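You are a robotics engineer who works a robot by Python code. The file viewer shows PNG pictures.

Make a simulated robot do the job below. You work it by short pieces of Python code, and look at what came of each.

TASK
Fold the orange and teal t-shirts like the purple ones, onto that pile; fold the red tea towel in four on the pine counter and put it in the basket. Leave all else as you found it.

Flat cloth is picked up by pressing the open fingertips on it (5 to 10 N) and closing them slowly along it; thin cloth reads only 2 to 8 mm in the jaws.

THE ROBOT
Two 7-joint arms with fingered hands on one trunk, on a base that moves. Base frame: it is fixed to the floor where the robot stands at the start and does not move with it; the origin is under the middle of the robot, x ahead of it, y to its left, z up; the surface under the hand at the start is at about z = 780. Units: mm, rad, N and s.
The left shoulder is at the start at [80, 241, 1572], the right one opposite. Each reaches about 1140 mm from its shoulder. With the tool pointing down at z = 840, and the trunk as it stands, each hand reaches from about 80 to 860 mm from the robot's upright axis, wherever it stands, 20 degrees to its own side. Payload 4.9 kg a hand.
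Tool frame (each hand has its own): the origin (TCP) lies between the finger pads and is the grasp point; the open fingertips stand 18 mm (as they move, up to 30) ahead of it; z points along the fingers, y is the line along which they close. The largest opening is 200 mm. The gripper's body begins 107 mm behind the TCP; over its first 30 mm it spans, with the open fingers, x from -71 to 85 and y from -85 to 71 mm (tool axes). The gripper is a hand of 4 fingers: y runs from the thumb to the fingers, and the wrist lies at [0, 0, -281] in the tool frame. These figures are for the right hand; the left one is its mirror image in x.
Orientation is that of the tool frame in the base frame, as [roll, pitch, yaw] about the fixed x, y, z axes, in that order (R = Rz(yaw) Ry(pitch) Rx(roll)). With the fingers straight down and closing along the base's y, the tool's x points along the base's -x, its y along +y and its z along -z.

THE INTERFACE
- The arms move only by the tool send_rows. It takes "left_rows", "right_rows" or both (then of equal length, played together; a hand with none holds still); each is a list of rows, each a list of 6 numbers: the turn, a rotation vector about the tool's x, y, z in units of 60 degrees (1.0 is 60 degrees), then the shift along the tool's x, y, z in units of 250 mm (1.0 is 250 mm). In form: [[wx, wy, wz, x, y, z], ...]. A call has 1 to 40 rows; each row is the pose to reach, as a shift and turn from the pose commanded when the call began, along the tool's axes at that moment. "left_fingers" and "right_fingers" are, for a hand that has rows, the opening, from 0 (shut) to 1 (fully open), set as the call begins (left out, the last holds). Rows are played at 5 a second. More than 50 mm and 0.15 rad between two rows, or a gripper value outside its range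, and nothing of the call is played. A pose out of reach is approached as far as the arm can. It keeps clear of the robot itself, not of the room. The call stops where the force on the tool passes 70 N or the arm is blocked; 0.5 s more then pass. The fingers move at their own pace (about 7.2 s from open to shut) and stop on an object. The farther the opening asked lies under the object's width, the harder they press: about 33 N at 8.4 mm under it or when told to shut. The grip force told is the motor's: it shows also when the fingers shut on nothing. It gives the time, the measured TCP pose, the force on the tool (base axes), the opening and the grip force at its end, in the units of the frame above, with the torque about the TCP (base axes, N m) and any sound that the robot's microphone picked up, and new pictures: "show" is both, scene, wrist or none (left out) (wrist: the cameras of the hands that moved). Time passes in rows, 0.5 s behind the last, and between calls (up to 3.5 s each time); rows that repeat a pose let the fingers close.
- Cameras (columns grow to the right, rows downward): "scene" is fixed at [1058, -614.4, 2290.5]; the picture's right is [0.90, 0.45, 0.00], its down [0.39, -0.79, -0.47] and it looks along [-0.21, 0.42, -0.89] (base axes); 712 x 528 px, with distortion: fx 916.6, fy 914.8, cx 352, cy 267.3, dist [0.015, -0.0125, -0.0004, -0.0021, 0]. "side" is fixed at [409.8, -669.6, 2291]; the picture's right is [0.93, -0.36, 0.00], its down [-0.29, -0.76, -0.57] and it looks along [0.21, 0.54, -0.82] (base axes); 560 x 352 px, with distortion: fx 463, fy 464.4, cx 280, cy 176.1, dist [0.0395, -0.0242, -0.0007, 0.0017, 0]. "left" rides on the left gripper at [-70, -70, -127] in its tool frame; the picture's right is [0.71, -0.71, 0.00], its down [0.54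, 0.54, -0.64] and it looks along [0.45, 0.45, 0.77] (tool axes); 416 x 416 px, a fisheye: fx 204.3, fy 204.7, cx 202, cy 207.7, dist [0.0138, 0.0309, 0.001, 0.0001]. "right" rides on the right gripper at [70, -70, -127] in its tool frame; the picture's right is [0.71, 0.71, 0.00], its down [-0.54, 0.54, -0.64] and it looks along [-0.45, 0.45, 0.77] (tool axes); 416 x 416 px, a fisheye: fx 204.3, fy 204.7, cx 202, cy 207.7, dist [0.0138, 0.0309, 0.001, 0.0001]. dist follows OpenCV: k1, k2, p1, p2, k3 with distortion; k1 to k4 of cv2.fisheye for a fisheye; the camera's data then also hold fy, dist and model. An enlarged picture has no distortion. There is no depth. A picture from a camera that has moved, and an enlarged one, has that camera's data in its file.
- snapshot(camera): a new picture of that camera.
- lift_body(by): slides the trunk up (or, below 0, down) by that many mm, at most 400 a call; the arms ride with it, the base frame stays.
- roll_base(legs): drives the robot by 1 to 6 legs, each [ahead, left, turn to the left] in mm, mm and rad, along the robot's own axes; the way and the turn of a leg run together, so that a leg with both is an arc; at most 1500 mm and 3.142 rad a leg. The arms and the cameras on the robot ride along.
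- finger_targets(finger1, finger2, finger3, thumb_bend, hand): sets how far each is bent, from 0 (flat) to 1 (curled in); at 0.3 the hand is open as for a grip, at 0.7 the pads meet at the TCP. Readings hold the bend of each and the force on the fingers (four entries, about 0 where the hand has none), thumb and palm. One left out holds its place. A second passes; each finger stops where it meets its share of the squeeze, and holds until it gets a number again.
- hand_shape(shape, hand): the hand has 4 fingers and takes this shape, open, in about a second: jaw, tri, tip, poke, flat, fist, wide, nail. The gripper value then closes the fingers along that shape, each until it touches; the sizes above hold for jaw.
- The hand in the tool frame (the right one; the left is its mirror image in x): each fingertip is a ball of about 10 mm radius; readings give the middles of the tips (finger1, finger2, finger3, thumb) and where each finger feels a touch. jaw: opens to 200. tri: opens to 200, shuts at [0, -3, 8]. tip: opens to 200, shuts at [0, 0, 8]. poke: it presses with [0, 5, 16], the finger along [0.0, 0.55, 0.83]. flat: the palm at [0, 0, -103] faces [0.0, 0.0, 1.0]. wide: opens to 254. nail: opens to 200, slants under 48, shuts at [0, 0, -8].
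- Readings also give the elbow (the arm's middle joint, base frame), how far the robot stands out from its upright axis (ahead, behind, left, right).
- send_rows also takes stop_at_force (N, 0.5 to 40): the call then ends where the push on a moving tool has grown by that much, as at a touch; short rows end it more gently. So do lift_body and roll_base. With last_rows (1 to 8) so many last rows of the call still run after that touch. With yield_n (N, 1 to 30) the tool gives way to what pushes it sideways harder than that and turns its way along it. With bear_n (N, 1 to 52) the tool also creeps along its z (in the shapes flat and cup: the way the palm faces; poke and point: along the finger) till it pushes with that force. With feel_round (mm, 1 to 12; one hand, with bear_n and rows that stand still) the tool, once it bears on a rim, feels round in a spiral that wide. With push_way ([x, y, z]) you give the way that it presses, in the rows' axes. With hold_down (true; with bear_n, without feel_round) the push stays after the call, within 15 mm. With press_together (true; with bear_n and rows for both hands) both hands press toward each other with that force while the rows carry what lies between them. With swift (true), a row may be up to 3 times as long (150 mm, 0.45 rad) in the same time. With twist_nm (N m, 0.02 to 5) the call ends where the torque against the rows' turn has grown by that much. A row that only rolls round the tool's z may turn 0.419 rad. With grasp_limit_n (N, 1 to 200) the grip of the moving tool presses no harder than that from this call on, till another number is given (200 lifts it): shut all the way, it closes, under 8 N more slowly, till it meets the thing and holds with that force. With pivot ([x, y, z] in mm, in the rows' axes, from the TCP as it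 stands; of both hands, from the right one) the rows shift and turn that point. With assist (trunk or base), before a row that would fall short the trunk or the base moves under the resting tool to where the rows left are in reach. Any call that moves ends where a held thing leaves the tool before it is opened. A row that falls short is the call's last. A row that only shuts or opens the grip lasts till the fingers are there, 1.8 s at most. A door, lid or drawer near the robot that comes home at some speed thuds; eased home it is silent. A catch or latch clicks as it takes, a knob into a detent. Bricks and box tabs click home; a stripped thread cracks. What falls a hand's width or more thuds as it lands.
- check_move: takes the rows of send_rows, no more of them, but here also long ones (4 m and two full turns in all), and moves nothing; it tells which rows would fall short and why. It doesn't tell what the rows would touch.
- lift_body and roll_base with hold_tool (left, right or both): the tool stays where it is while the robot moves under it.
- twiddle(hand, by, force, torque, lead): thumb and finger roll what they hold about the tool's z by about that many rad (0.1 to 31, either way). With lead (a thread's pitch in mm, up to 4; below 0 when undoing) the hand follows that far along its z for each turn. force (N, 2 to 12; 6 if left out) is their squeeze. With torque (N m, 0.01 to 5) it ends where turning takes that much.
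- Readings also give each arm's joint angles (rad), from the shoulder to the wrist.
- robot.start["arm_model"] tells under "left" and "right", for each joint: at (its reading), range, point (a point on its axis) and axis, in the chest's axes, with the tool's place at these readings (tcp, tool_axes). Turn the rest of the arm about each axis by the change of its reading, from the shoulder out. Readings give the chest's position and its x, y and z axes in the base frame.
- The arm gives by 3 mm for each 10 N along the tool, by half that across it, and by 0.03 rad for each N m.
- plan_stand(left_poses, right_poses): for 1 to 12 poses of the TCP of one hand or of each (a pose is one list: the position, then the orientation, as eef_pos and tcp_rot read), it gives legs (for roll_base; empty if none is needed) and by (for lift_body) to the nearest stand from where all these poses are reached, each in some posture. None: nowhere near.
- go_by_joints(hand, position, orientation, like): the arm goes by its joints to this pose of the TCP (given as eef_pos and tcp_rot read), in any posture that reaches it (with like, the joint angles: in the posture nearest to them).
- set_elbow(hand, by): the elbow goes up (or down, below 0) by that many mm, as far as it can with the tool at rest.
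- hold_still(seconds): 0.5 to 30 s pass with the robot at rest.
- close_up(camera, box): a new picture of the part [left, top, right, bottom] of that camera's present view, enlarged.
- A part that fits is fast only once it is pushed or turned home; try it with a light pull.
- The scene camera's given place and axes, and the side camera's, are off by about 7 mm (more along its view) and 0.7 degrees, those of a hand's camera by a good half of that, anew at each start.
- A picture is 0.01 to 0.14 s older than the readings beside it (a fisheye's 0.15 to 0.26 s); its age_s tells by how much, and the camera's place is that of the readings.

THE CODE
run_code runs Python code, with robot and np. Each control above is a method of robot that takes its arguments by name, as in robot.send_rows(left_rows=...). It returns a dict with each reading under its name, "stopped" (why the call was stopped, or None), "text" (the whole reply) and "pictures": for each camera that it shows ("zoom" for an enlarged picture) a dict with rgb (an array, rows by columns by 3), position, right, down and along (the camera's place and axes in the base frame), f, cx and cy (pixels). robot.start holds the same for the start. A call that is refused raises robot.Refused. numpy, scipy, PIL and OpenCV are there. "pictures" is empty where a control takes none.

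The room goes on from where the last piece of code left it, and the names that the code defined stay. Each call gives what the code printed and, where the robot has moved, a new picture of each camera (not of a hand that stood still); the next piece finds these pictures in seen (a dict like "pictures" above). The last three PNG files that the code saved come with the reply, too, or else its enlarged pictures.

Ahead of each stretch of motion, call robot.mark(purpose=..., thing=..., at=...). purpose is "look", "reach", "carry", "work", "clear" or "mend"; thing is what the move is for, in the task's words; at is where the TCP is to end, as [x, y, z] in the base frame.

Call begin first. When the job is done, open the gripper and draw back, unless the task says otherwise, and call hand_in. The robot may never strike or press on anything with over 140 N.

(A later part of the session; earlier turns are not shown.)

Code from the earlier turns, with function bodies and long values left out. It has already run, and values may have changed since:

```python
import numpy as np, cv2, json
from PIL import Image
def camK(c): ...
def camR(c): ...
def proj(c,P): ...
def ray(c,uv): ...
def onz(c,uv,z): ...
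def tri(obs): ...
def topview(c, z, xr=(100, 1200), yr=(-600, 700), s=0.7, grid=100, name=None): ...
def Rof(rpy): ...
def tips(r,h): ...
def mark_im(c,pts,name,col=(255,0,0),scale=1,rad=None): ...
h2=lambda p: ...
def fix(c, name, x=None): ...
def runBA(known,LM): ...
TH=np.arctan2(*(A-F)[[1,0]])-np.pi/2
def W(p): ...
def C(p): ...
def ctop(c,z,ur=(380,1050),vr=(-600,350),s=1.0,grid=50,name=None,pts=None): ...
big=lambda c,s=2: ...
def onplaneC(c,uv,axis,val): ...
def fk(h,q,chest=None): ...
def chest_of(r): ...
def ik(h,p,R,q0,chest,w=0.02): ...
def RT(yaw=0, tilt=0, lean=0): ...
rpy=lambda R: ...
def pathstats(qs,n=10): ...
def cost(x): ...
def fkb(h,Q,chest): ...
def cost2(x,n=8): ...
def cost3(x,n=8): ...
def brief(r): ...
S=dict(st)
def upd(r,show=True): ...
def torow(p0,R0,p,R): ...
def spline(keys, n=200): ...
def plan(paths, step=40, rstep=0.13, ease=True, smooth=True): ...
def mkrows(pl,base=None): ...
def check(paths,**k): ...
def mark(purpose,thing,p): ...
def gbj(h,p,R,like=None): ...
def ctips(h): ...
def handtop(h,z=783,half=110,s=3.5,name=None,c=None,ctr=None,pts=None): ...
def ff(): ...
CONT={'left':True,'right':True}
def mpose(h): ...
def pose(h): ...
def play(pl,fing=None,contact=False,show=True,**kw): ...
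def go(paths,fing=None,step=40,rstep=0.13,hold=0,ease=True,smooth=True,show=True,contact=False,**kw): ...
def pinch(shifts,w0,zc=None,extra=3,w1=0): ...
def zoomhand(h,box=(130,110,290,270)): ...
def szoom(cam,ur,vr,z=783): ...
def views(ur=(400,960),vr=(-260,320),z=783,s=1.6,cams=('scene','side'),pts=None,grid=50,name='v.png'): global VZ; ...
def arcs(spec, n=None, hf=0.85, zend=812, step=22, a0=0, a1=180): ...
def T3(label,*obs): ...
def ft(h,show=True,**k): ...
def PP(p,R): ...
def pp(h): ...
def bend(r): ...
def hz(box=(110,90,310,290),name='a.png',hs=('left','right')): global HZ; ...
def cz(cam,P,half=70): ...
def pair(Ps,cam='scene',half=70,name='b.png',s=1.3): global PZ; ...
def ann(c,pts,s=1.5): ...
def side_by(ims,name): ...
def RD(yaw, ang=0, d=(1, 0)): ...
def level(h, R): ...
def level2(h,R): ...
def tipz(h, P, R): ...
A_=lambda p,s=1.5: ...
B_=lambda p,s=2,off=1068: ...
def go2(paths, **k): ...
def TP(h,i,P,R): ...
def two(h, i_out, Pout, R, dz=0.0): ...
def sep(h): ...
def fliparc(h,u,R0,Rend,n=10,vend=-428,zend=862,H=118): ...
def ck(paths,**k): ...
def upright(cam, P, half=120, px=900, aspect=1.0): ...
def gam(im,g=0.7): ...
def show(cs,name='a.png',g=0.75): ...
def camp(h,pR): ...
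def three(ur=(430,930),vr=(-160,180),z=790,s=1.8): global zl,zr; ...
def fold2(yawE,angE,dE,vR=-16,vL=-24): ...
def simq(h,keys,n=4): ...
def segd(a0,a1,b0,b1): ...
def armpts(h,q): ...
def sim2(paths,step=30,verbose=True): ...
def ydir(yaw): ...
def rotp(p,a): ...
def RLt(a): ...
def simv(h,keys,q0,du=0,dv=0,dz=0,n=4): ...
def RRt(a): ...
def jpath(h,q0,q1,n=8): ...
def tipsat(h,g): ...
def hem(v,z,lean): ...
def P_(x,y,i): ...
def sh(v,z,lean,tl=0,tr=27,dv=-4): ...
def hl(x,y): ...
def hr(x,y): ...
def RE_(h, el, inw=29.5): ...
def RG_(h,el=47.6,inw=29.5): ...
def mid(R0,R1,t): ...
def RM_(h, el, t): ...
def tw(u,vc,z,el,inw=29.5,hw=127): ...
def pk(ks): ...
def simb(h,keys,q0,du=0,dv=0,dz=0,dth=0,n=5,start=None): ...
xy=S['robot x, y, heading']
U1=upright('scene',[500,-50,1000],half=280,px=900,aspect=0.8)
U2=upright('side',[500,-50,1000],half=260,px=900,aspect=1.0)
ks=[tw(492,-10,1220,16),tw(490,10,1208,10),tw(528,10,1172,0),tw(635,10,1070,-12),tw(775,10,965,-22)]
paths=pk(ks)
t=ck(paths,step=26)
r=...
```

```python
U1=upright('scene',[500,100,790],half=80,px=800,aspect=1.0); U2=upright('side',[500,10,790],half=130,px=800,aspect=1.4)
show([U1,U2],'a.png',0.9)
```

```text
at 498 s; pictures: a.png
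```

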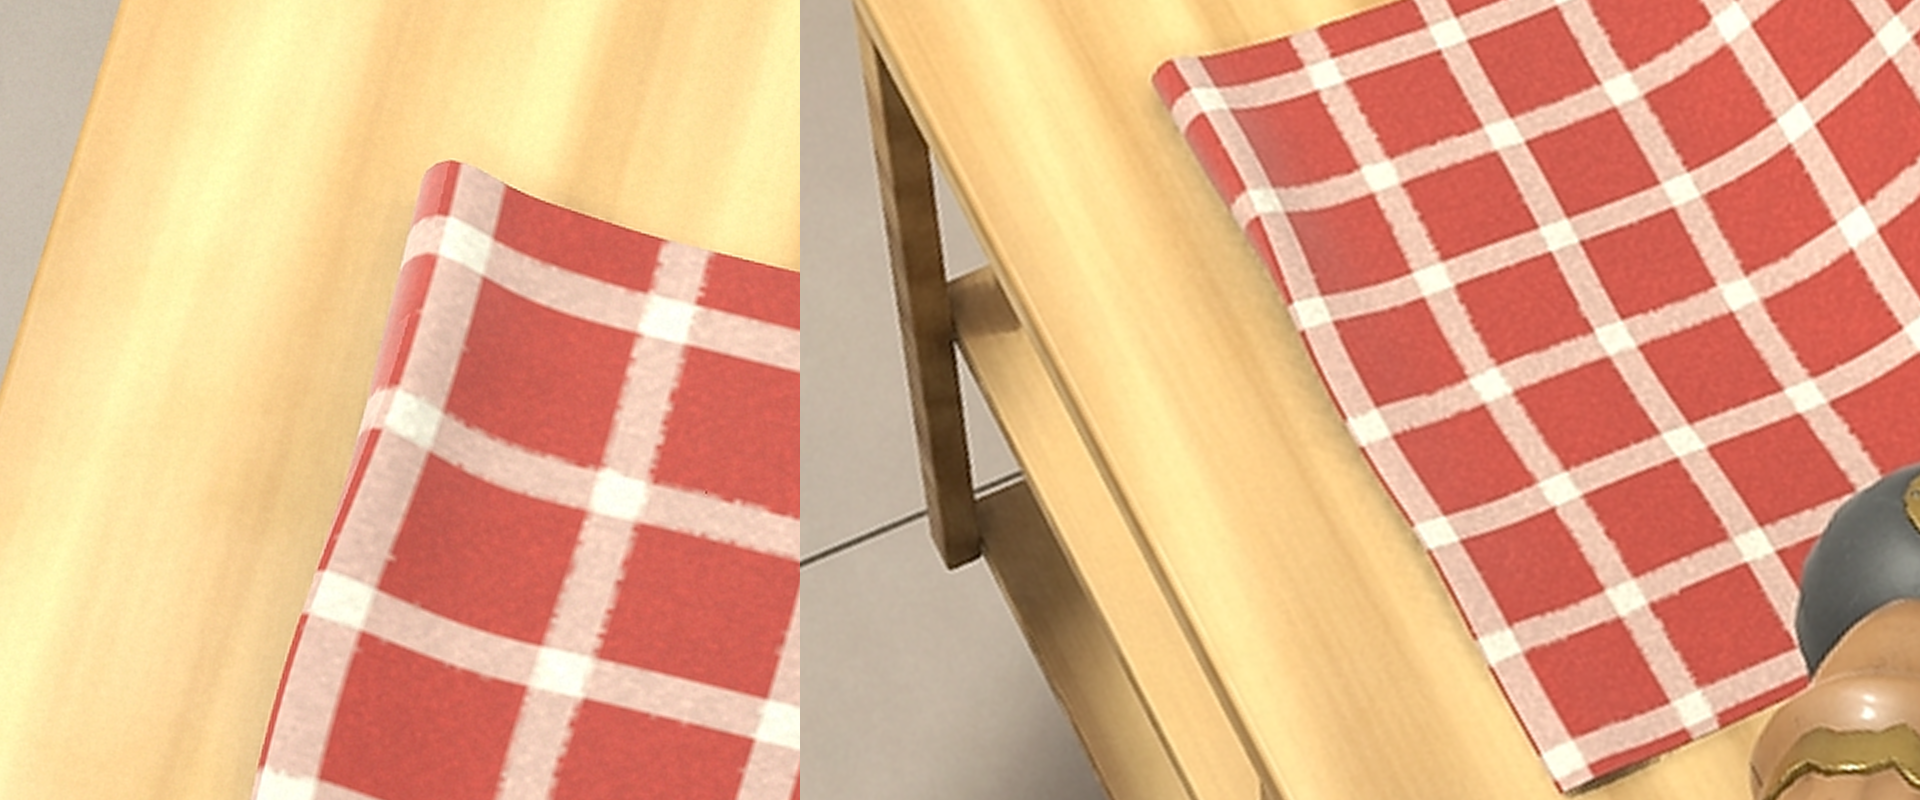

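```python
views(ur=(380,900),vr=(-260,260),z=783,s=1.8)
a=robot.snapshot(camera='scene')['pictures']['scene']['rgb']; b=robot.snapshot(camera='side')['pictures']['side']['rgb']
im=np.zeros((528,712+560,3),np.uint8); im[:,:712]=a; im[:352,712:]=b
Image.fromarray(im).resize((1908,792),Image.LANCZOS).save('b.png')
l=robot.snapshot(camera='left')['pictures']['left']['rgb']; r=robot.snapshot(camera='right')['pictures']['right']['rgb']
Image.fromarray(np.hstack([l,r])).resize((1664,832),Image.LANCZOS).save('c.png')
print(mpose('left'),mpose('right'),sep('left'),sep('right'))
```

```text
(array([768.69981847, 140.98641456, 967.3       ]), array([[-0.45868991, -0.3692719 ,  0.80823377],
       [-0.86871975, -0.00495132, -0.49527919],
       [ 0.18689451, -0.92930821, -0.31852267]])) (array([ 768.7465771 , -119.33784058,  968.3       ]), array([[ 0.45634058, -0.37615256,  0.80638857],
       [-0.86974455,  0.00278729,  0.49349432],
       [-0.1878768 , -0.92655355, -0.32588469]])) 18.9 17.2
at 498 s; pictures: v.png, b.png, c.png
```

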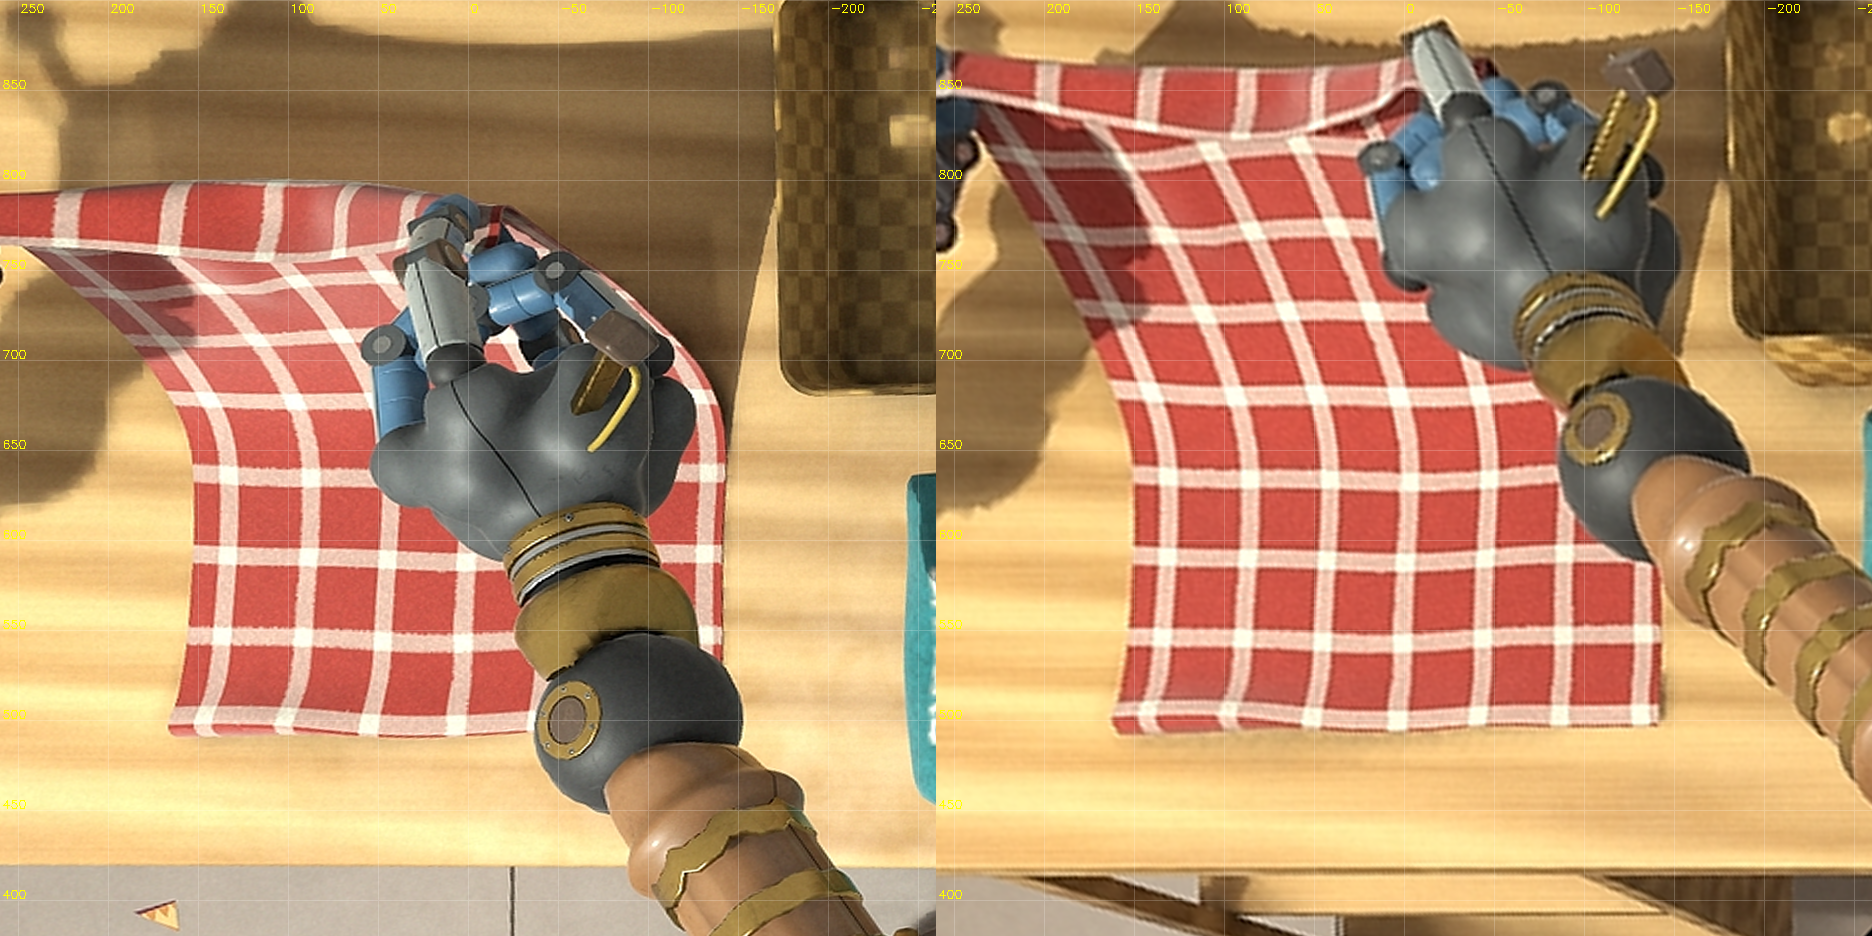

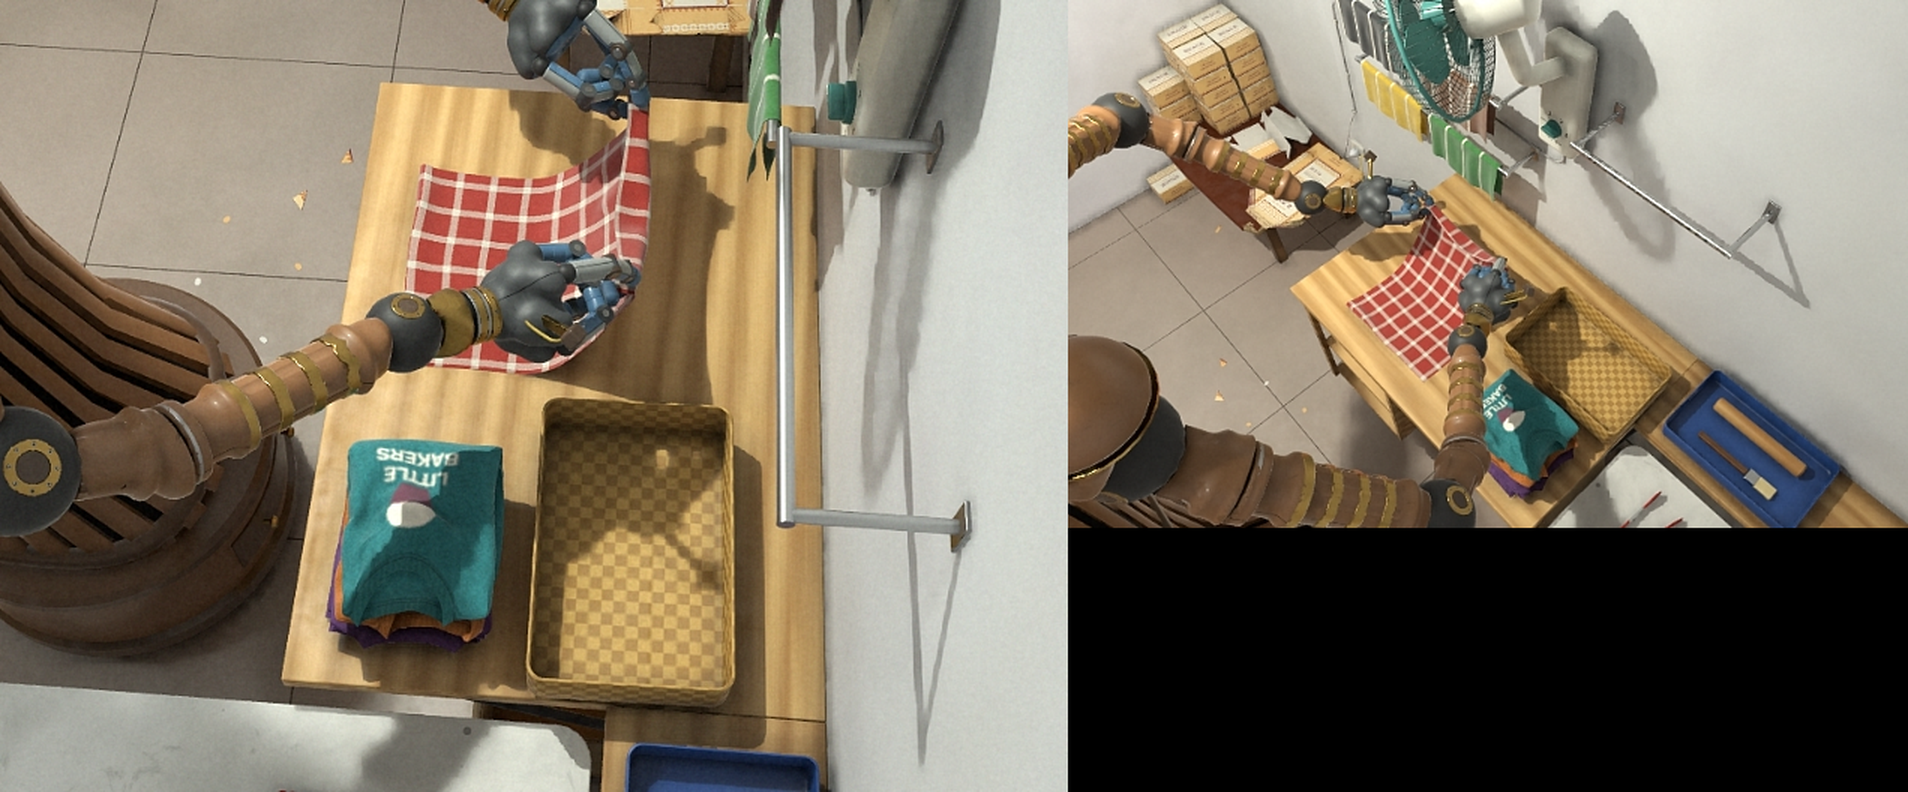

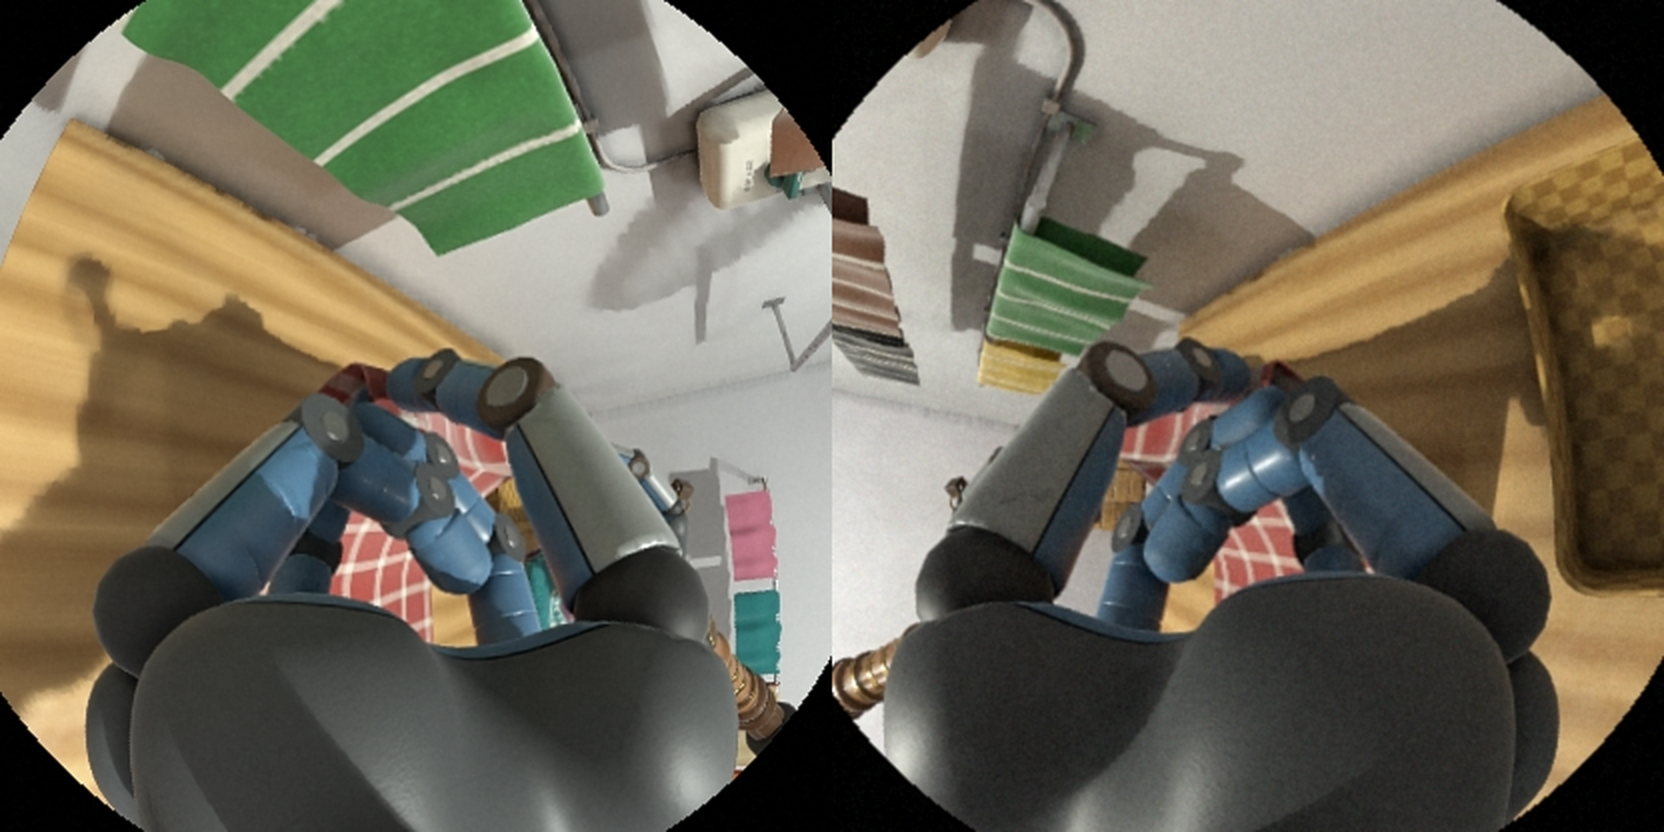

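```python
ks=[tw(690,10,1060,-22),tw(560,10,1190,-20),tw(500,10,1220,-20),tw(440,10,1222,-20)]
sim2(pk(ks)); print(ck(pk(ks)))
print(S['left_joint angles'],S['right_joint angles'],C(S['left_elbow']) if 'left_elbow' in S else [k for k in S])
```

```text
0 [[538, 477], [477, 366]] {'left': ([1.5, -1.1, -0.4, -0.5], np.float64(0.0), [289, 505, 1326]), 'right': ([1.5, -0.7, -0.3, -1.2], np.float64(0.0), [259, -525, 1243])}
2 [[539, 477], [477, 367]] {'left': ([1.7, -1.0, -0.5, -0.6], np.float64(0.0), [287, 531, 1370]), 'right': ([1.7, -0.6, -0.4, -1.3], np.float64(0.0), [257, -558, 1277])}
4 [[538, 477], [477, 367]] {'left': ([1.9, -0.8, -0.6, -0.7], np.float64(0.0), [280, 555, 1417]), 'right': ([1.9, -0.5, -0.5, -1.3], np.float64(0.0), [251, -589, 1311])}
6 [[538, 477], [477, 367]] {'left': ([2.1, -0.8, -0.7, -0.8], np.float64(0.0), [264, 575, 1461]), 'right': ([2.1, -0.4, -0.6, -1.3], np.float64(0.0), [241, -615, 1343])}
8 [[538, 477], [477, 367]] {'left': ([2.3, -0.7, -0.8, -0.8], np.float64(0.0), [244, 592, 1501]), 'right': ([2.3, -0.4, -0.8, -1.4], np.float64(0.0), [228, -636, 1371])}
10 [[538, 477], [477, 367]] {'left': ([2.4, -0.7, -0.8, -0.9], np.float64(0.0), [220, 606, 1530]), 'right': ([2.4, -0.4, -0.9, -1.4], np.float64(0.0), [211, -652, 1388])}
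12 [[542, 481], [478, 368]] {'left': ([2.6, -0.7, -0.9, -0.9], np.float64(0.03), [191, 620, 1535]), 'right': ([2.6, -0.4, -0.9, -1.5], np.float64(0.07), [181, -662, 1376])}
14 [[566, 498], [494, 381]] {'left': ([2.6, -0.9, -0.8, -1.0], np.float64(0.29), [127, 642, 1489]), 'right': ([2.6, -0.5, -0.7, -1.7], np.float64(0.36), [74, -655, 1290])}
11 rows: left hand would fall short: row 10, 11 (row 10: joint 4 at its end (1 is at the shoulder); short by 21.0 mm and 0.0 rad; the last pose is in reach with the trunk moved by 50.0 mm; with assist the robot looks for a place from which
[0.887, 1.15, -2.19, 1.443, -1.21, -0.391, -0.457] [0.878, 0.909, -1.929, 1.454, -0.719, -0.255, -1.229] [ 289.64476288  497.08139307 1312.        ]
at 498 s; pictures: scene, side
```

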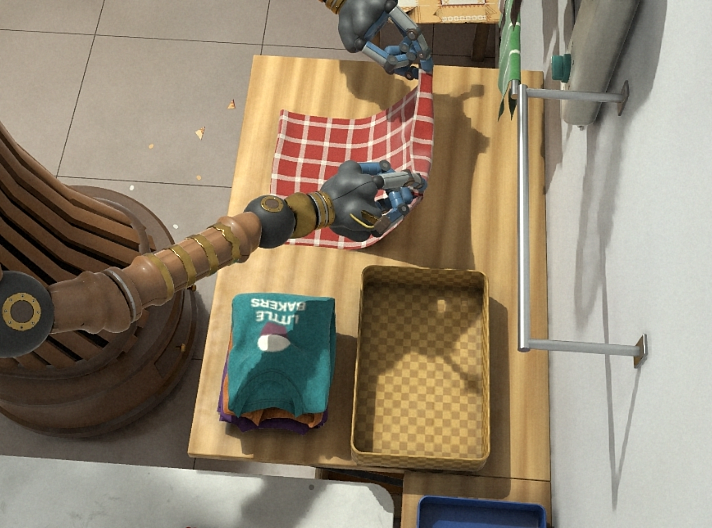

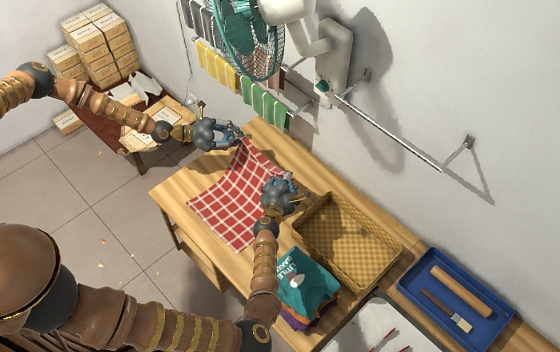

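```python
ks=[tw(690,10,1060,-19),tw(570,10,1180,-10),tw(500,10,1212,-4),tw(450,10,1212,-2)]
sim2(pk(ks)); print(ck(pk(ks)))
ks2=ks[:3]+[tw(420,10,1210,0),tw(385,10,1195,2),tw(380,10,1150,0)]
print(ck(pk(ks2)))
```

```text
0 [[538, 477], [477, 366]] {'left': ([1.5, -1.2, -0.4, -0.5], np.float64(0.0), [287, 505, 1323]), 'right': ([1.5, -0.7, -0.3, -1.2], np.float64(0.0), [256, -523, 1238])}
2 [[538, 477], [477, 367]] {'left': ([1.7, -1.0, -0.5, -0.6], np.float64(0.0), [280, 531, 1357]), 'right': ([1.7, -0.6, -0.4, -1.3], np.float64(0.0), [248, -554, 1262])}
4 [[538, 477], [477, 367]] {'left': ([1.9, -0.9, -0.6, -0.7], np.float64(0.0), [269, 556, 1393]), 'right': ([1.9, -0.6, -0.5, -1.3], np.float64(0.0), [235, -584, 1286])}
6 [[538, 477], [477, 367]] {'left': ([2.0, -0.9, -0.7, -0.8], np.float64(0.0), [246, 579, 1419]), 'right': ([2.0, -0.6, -0.6, -1.4], np.float64(0.0), [212, -608, 1299])}
8 [[538, 477], [477, 367]] {'left': ([2.2, -0.9, -0.8, -0.9], np.float64(0.0), [219, 599, 1439]), 'right': ([2.2, -0.6, -0.7, -1.4], np.float64(0.0), [188, -628, 1309])}
10 [[538, 477], [477, 367]] {'left': ([2.3, -1.0, -0.9, -1.0], np.float64(0.0), [187, 616, 1445]), 'right': ([2.4, -0.7, -0.8, -1.5], np.float64(0.0), [156, -641, 1307])}
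12 [[538, 477], [477, 367]] {'left': ([2.4, -1.1, -0.9, -1.0], np.float64(0.0), [152, 628, 1434]), 'right': ([2.4, -0.9, -0.8, -1.5], np.float64(0.0), [116, -648, 1295])}
14 [[538, 477], [477, 367]] {'left': ([2.5, -1.2, -0.8, -1.1], np.float64(0.0), [77, 636, 1394]), 'right': ([2.5, -1.0, -0.8, -1.5], np.float64(0.0), [83, -652, 1288])}
11 rows: every row is in reach
14 rows: left hand would fall short: row 12, 13, 14 (row 12: joint 1, 3 at its end (1 is at the shoulder); short by 31.0 mm and 0.035 rad; another posture of the arm reaches the last pose; with assist the robot looks for a place from which
at 498 s; pictures: scene, side
```

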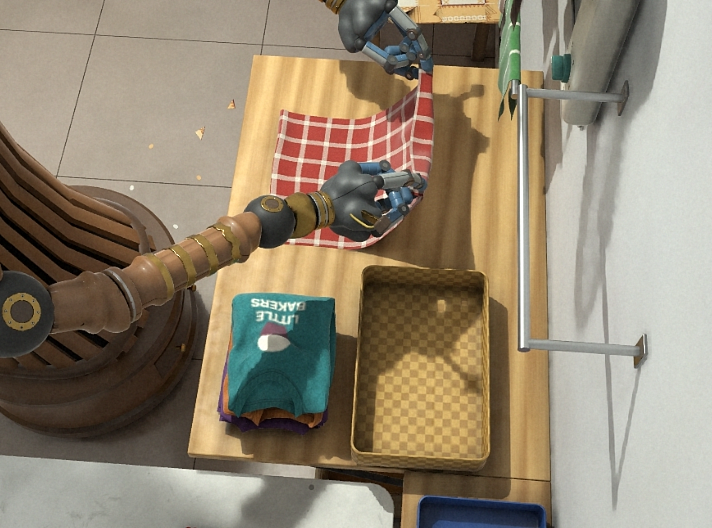

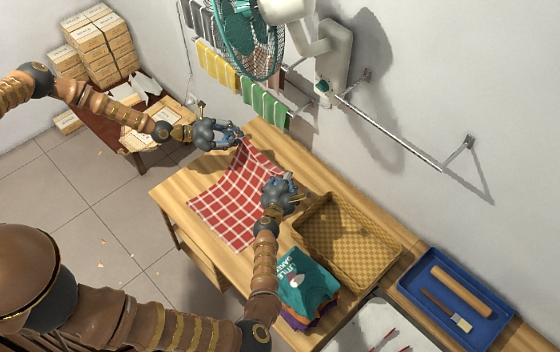

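```python
ks=[tw(690,10,1060,-19),tw(570,10,1180,-10),tw(505,10,1210,-5),tw(460,10,1210,-3)]
mark('mend','red tea towel: lift to free its tucked end',[460,10,1210])
r=go(pk(ks),step=30)
print(sep('left'),sep('right'),pp('left'),pp('right'))
c1=upright('scene',[480,10,900],half=200,px=800); c2=upright('side',[480,10,900],half=200,px=800)
show([c1,c2])
```

```text
14 rows
t=502.0 stopped=None
 left C=[ 453.6  139.4 1213. ] F=[-2.1 -1.6  2.9] w=58.6 gf=0.1 q=[ 1.35  1.44 -2.57  2.49 -1.18 -0.96 -1.08] elb=[ 130.  634. 1424.]
 right C=[ 452.  -120.9 1210.3] F=[-0.4 -1.1  2.7] w=56.7 gf=0.0 q=[ 1.44  1.11 -2.48  2.49 -1.   -0.8  -1.49] elb=[  80. -650. 1287.]
18.9 17.2 [ 460.52228889  135.53470732 1212.59865492] [ 458.95194427 -116.93369526 1209.96254526]
at 502 s; pictures: scene, right, left, side, a.png
```

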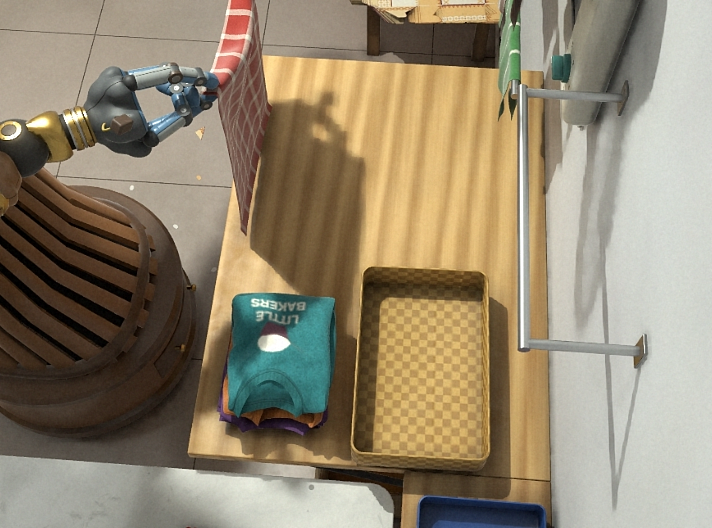

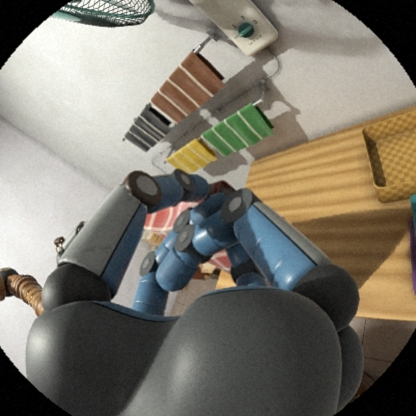

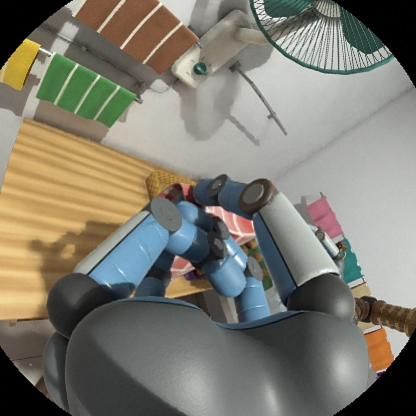

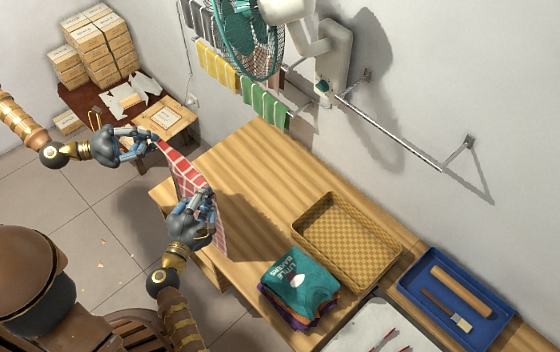

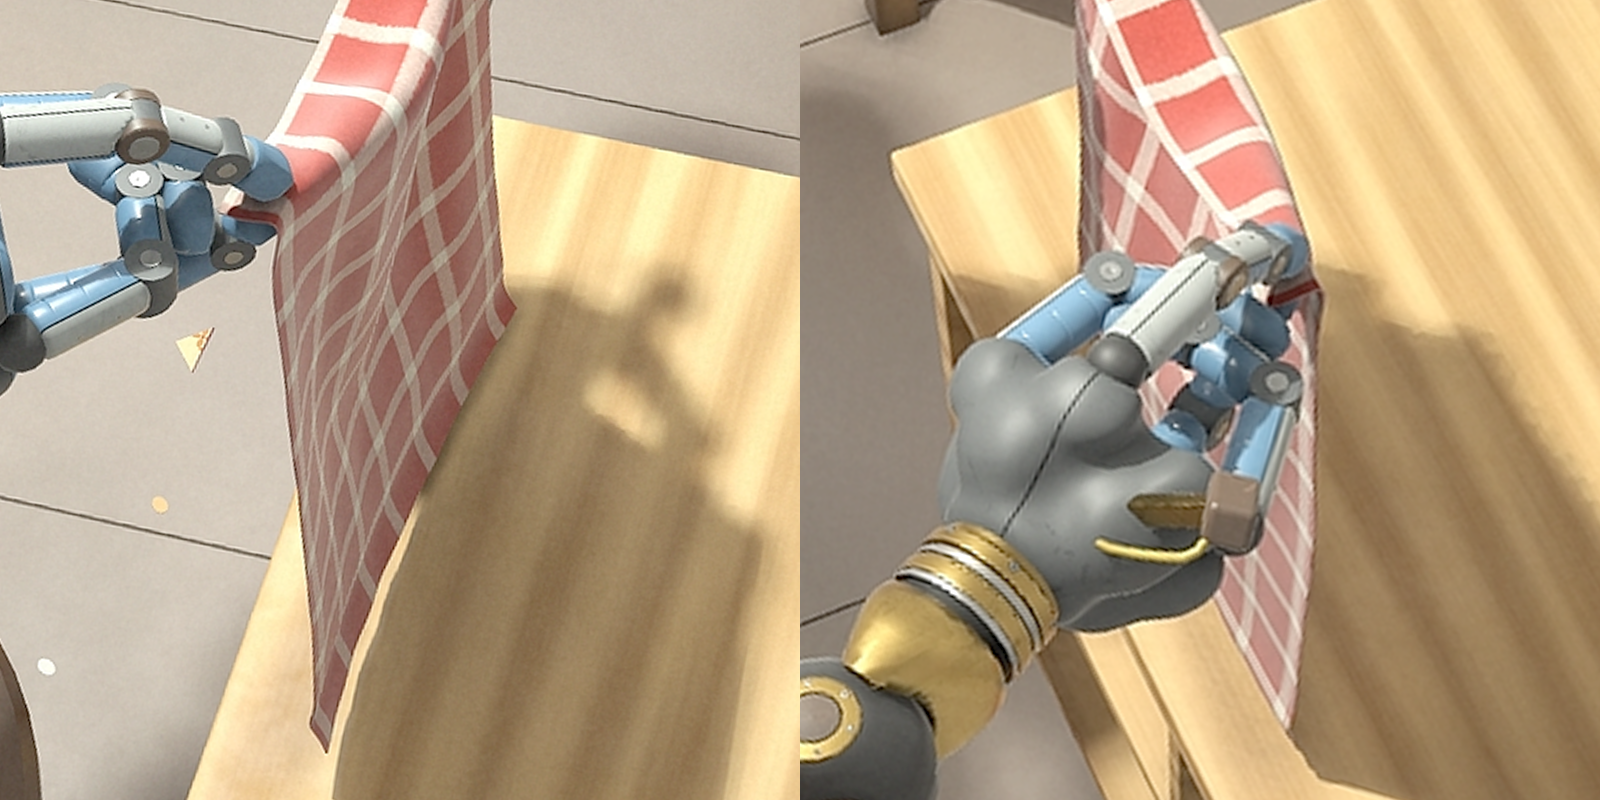

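```python
c1=upright('scene',[470,100,795],half=80,px=800); c2=upright('scene',[470,-90,795],half=80,px=800)
show([c1,c2])
c3=upright('side',[470,-110,795],half=90,px=700); show([c3],'b.png')
```

```text
at 506 s; pictures: a.png, b.png
```

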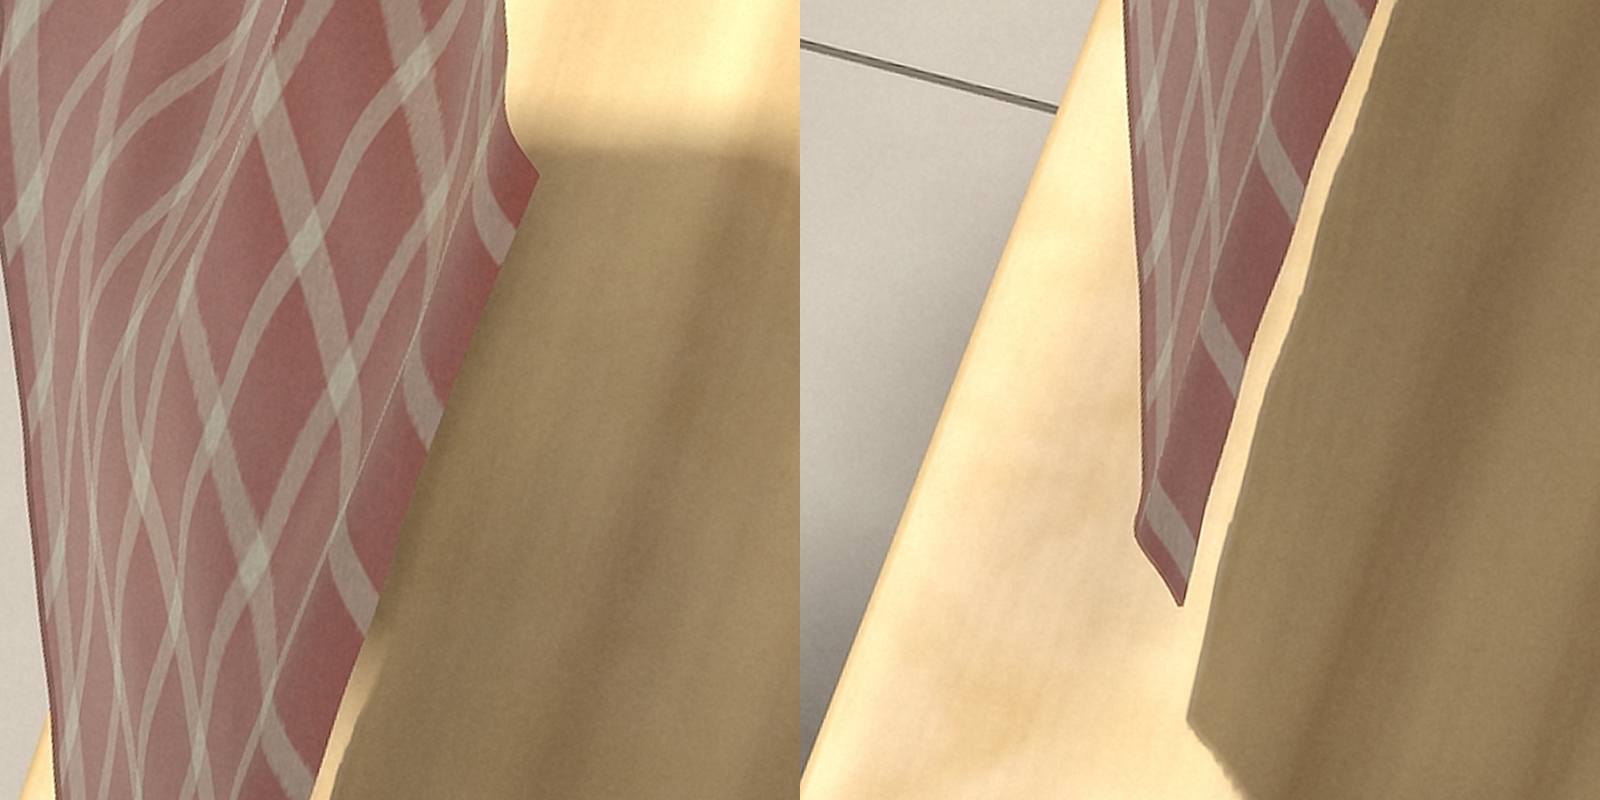

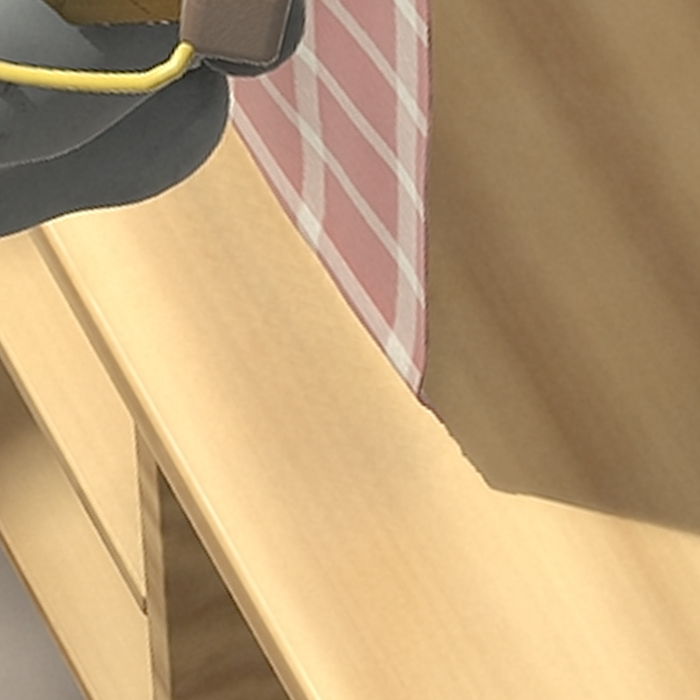

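```python
sc=fix(robot.snapshot(camera='scene')['pictures']['scene'],'scene')
for (c,uv,z) in [(c2,(382,603),795),(c1,(538,175),783),(c1,(320,790),788)]:
    print(np.round(C(onz(c,uv,z)),0))
for el,inw in [(0,29.5),(-10,29.5),(-10,38),(-15,38),(0,38),(0,45),(-10,45),(8,38)]:
    ks=[tw(425,10,1212,(el-3)/2,(inw+29.5)/2),tw(392,10,1205,el,inw),tw(388,10,1165,el,inw),tw(450,10,1160,el,inw),tw(560,10,1110,-12)]
    print(el,inw,ck(pk(ks),step=25))
```

```text
[ 480. -136.  795.]
[481. 171. 783.]
[477.  10. 788.]
0 29.5 14 rows: left hand would fall short: row 3, 4, 5, 6, 7 (row 3: joint 1, 3 at its end (1 is at the shoulder); short by 19.0 mm and 0.017 rad; another posture of the arm reaches the last pose; with assist the robot looks for a place from whi
-10 29.5 14 rows: left hand would fall short: row 3, 4, 5, 6, 7 (row 3: joint 3, 4 at its end (1 is at the shoulder); short by 18.0 mm and 0.035 rad; another posture of the arm reaches the last pose; with assist the robot looks for a place from whi
-10 38 14 rows: right hand would fall short: row 3, 4, 5, 6 (row 3: joint 3, 4 at its end (1 is at the shoulder); short by 12.0 mm and 0.035 rad; another posture of the arm reaches the last pose; with assist the robot looks for a place from which
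-15 38 14 rows: left hand would fall short: row 3, 4 (row 3: joint 3, 4 at its end (1 is at the shoulder); short by 11.0 mm and 0.035 rad; another posture of the arm reaches the last pose; with assist the robot looks for a place from which the ro
0 38 14 rows: left hand would fall short: row 4, 5, 6 (row 4: joint 1, 3 at its end (1 is at the shoulder); short by 10.0 mm and 0.017 rad; another posture of the arm reaches the last pose; with assist the robot looks for a place from which the
0 45 14 rows: left hand would fall short: row 11 (row 11: joint 1 at its end (1 is at the shoulder); short by 16.0 mm and 0.052 rad; another posture of the arm reaches the last pose; with assist the robot looks for a place from which the rows a
-10 45 14 rows: every row is in reach
8 38 14 rows: left hand would fall short: row 3, 4, 5, 6, 7 (row 3: joint 1, 3 at its end (1 is at the shoulder); short by 9.0 mm and 0.017 rad; another posture of the arm reaches the last pose; with assist the robot looks for a place from whic
at 506 s; pictures: scene, side
```

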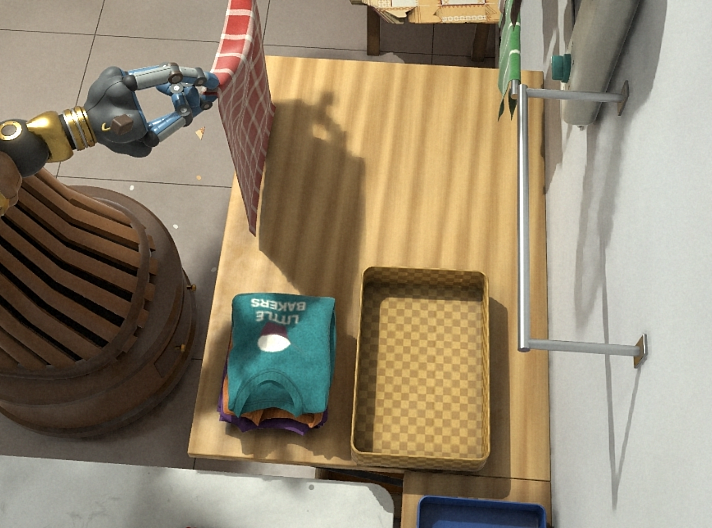

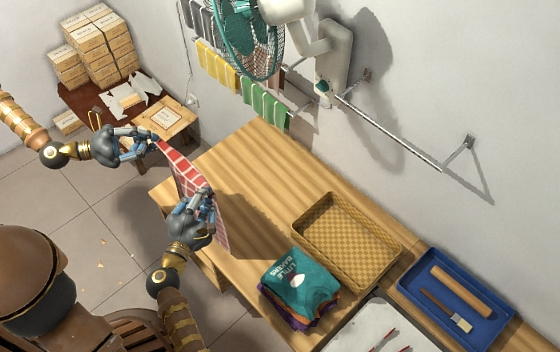

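```python
mark('mend','red tea towel: bring its end over the counter edge',[380,10,1210])
r=upd(robot.roll_base(legs=[[-80,0,0]]))
CONT['left']=False;CONT['right']=False
print(pp('left'),pp('right'),sep('left'),sep('right'))
c1=upright('scene',[420,10,830],half=200,px=800); c2=upright('side',[420,10,830],half=200,px=800)
show([c1,c2])
ks=[tw(384,10,1165,-3),tw(470,10,1148,-6),tw(600,10,1095,-12),tw(700,10,1040,-16),tw(730,10,985,-19)]
sim2(pk(ks)); print(ck(pk(ks)))
```

```text
t=507.2 stopped=None
 left C=[ 369.9  141.3 1214.1] F=[-1.8 -0.9  2.2] w=58.6 gf=0.1 q=[ 1.35  1.44 -2.57  2.49 -1.18 -0.96 -1.07] elb=[  48.  635. 1424.]
 right C=[ 369.3 -119.4 1210.7] F=[-1.3 -0.   3.3] w=56.7 gf=0.1 q=[ 1.44  1.1  -2.48  2.49 -1.   -0.8  -1.49] elb=[ 1.000e+00 -6.480e+02  1.287e+03]
[ 376.90899758  137.40499444 1213.70663349] [ 376.24738444 -115.44537809 1210.37852815] 18.9 17.2
0 [[537, 476], [477, 366]] {'left': ([2.4, -1.2, -0.9, -1.1], np.float64(0.0), [11, 631, 1388]), 'right': ([2.4, -1.0, -0.8, -1.4], np.float64(0.0), [-7, -644, 1275])}
2 [[538, 477], [477, 367]] {'left': ([2.3, -1.3, -0.8, -1.0], np.float64(0.0), [3, 623, 1360]), 'right': ([2.4, -1.1, -0.7, -1.4], np.float64(0.0), [-2, -636, 1266])}
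4 [[538, 477], [477, 367]] {'left': ([2.2, -1.1, -0.7, -1.0], np.float64(0.0), [49, 612, 1362]), 'right': ([2.2, -0.9, -0.7, -1.4], np.float64(0.0), [44, -626, 1270])}
6 [[538, 477], [477, 367]] {'left': ([2.1, -1.1, -0.7, -1.0], np.float64(0.0), [91, 596, 1361]), 'right': ([2.1, -0.8, -0.6, -1.3], np.float64(0.0), [85, -612, 1275])}
8 [[538, 477], [477, 367]] {'left': ([1.9, -1.0, -0.6, -0.9], np.float64(0.0), [128, 574, 1354]), 'right': ([1.9, -0.8, -0.5, -1.3], np.float64(0.0), [123, -592, 1275])}
10 [[538, 477], [477, 367]] {'left': ([1.7, -1.0, -0.5, -0.8], np.float64(0.0), [161, 547, 1341]), 'right': ([1.8, -0.7, -0.4, -1.2], np.float64(0.0), [157, -565, 1272])}
12 [[538, 477], [477, 367]] {'left': ([1.6, -1.1, -0.4, -0.7], np.float64(0.0), [183, 517, 1319]), 'right': ([1.6, -0.8, -0.3, -1.2], np.float64(0.0), [180, -534, 1260])}
14 [[538, 477], [477, 367]] {'left': ([1.4, -1.3, -0.3, -0.5], np.float64(0.0), [193, 489, 1292]), 'right': ([1.4, -0.8, -0.2, -1.1], np.float64(0.0), [186, -503, 1238])}
15 [[538, 477], [477, 367]] {'left': ([1.3, -1.4, -0.3, -0.4], np.float64(0.0), [200, 476, 1285]), 'right': ([1.3, -0.9, -0.2, -1.1], np.float64(0.0), [184, -488, 1225])}
12 rows: every row is in reach
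at 509 s; pictures: scene, right, left, side, a.png
```

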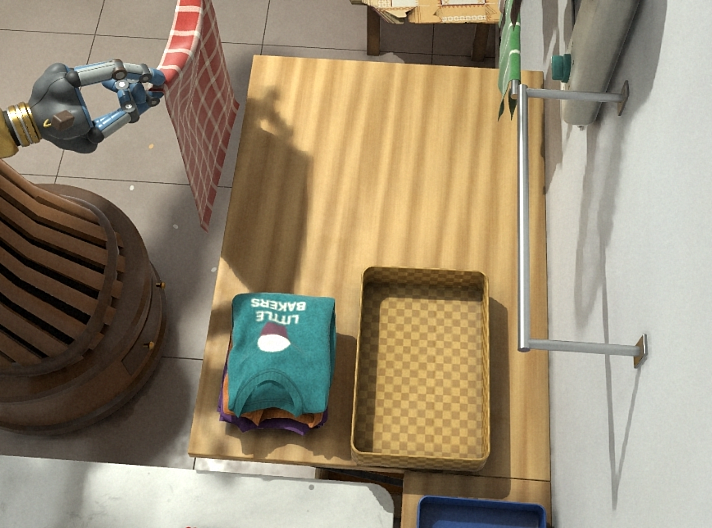

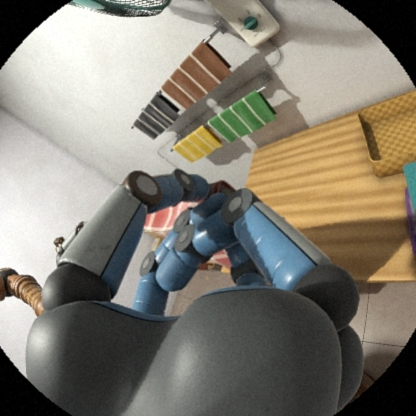

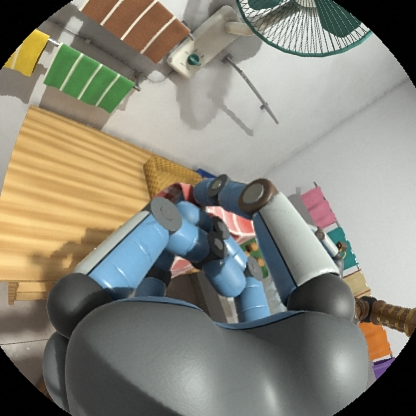

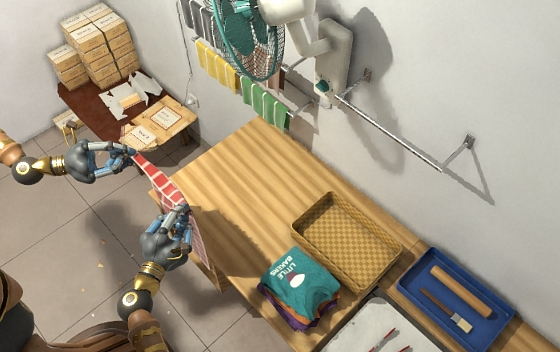

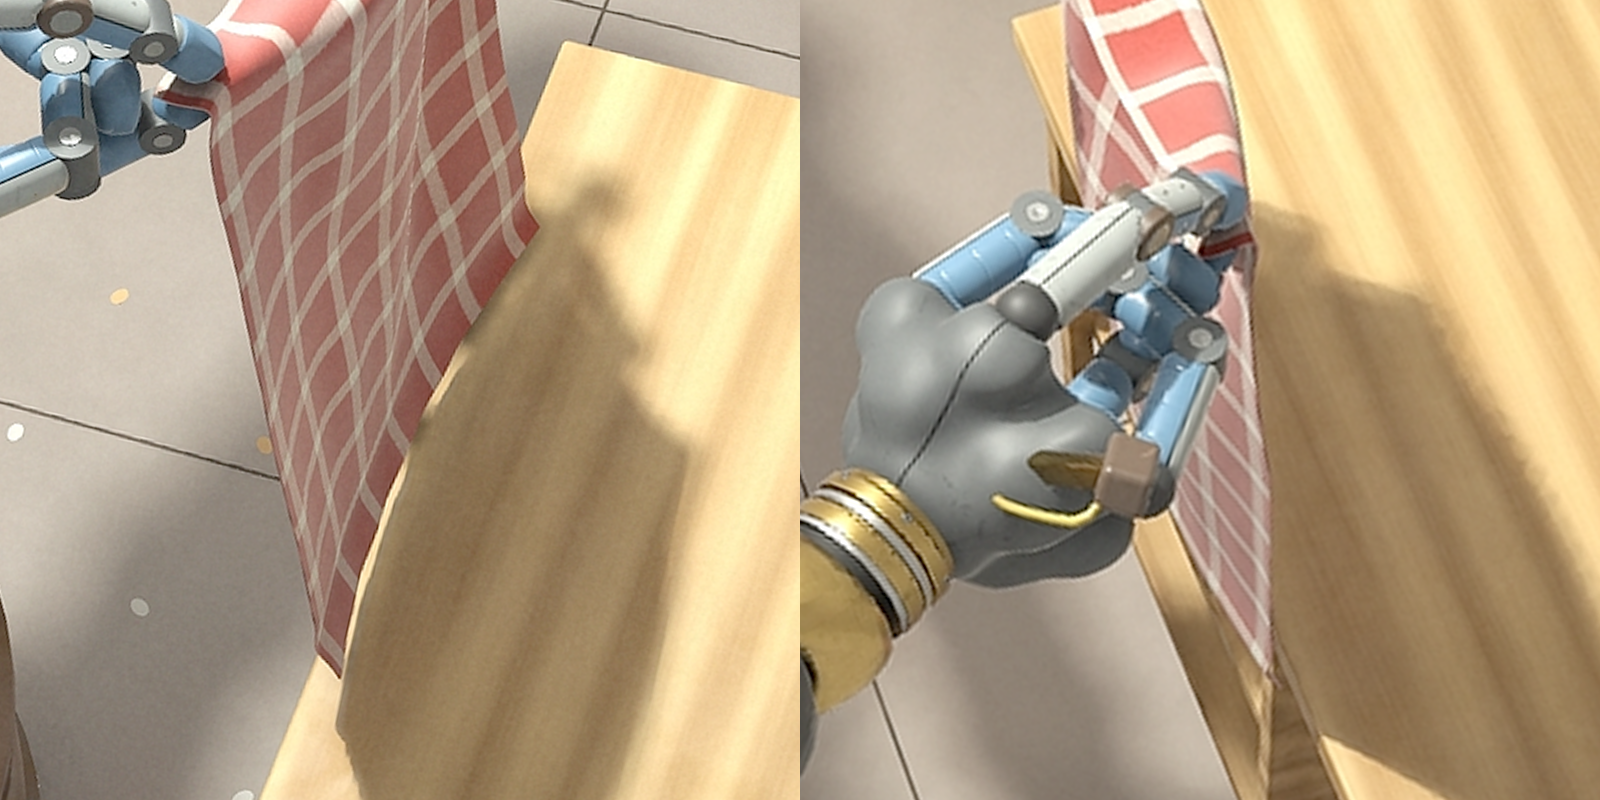

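```python
c1=upright('scene',[420,10,830],half=200,px=800); c2=upright('side',[420,10,830],half=200,px=800)
show([c1,c2])
```

```text
at 512 s; pictures: a.png
```

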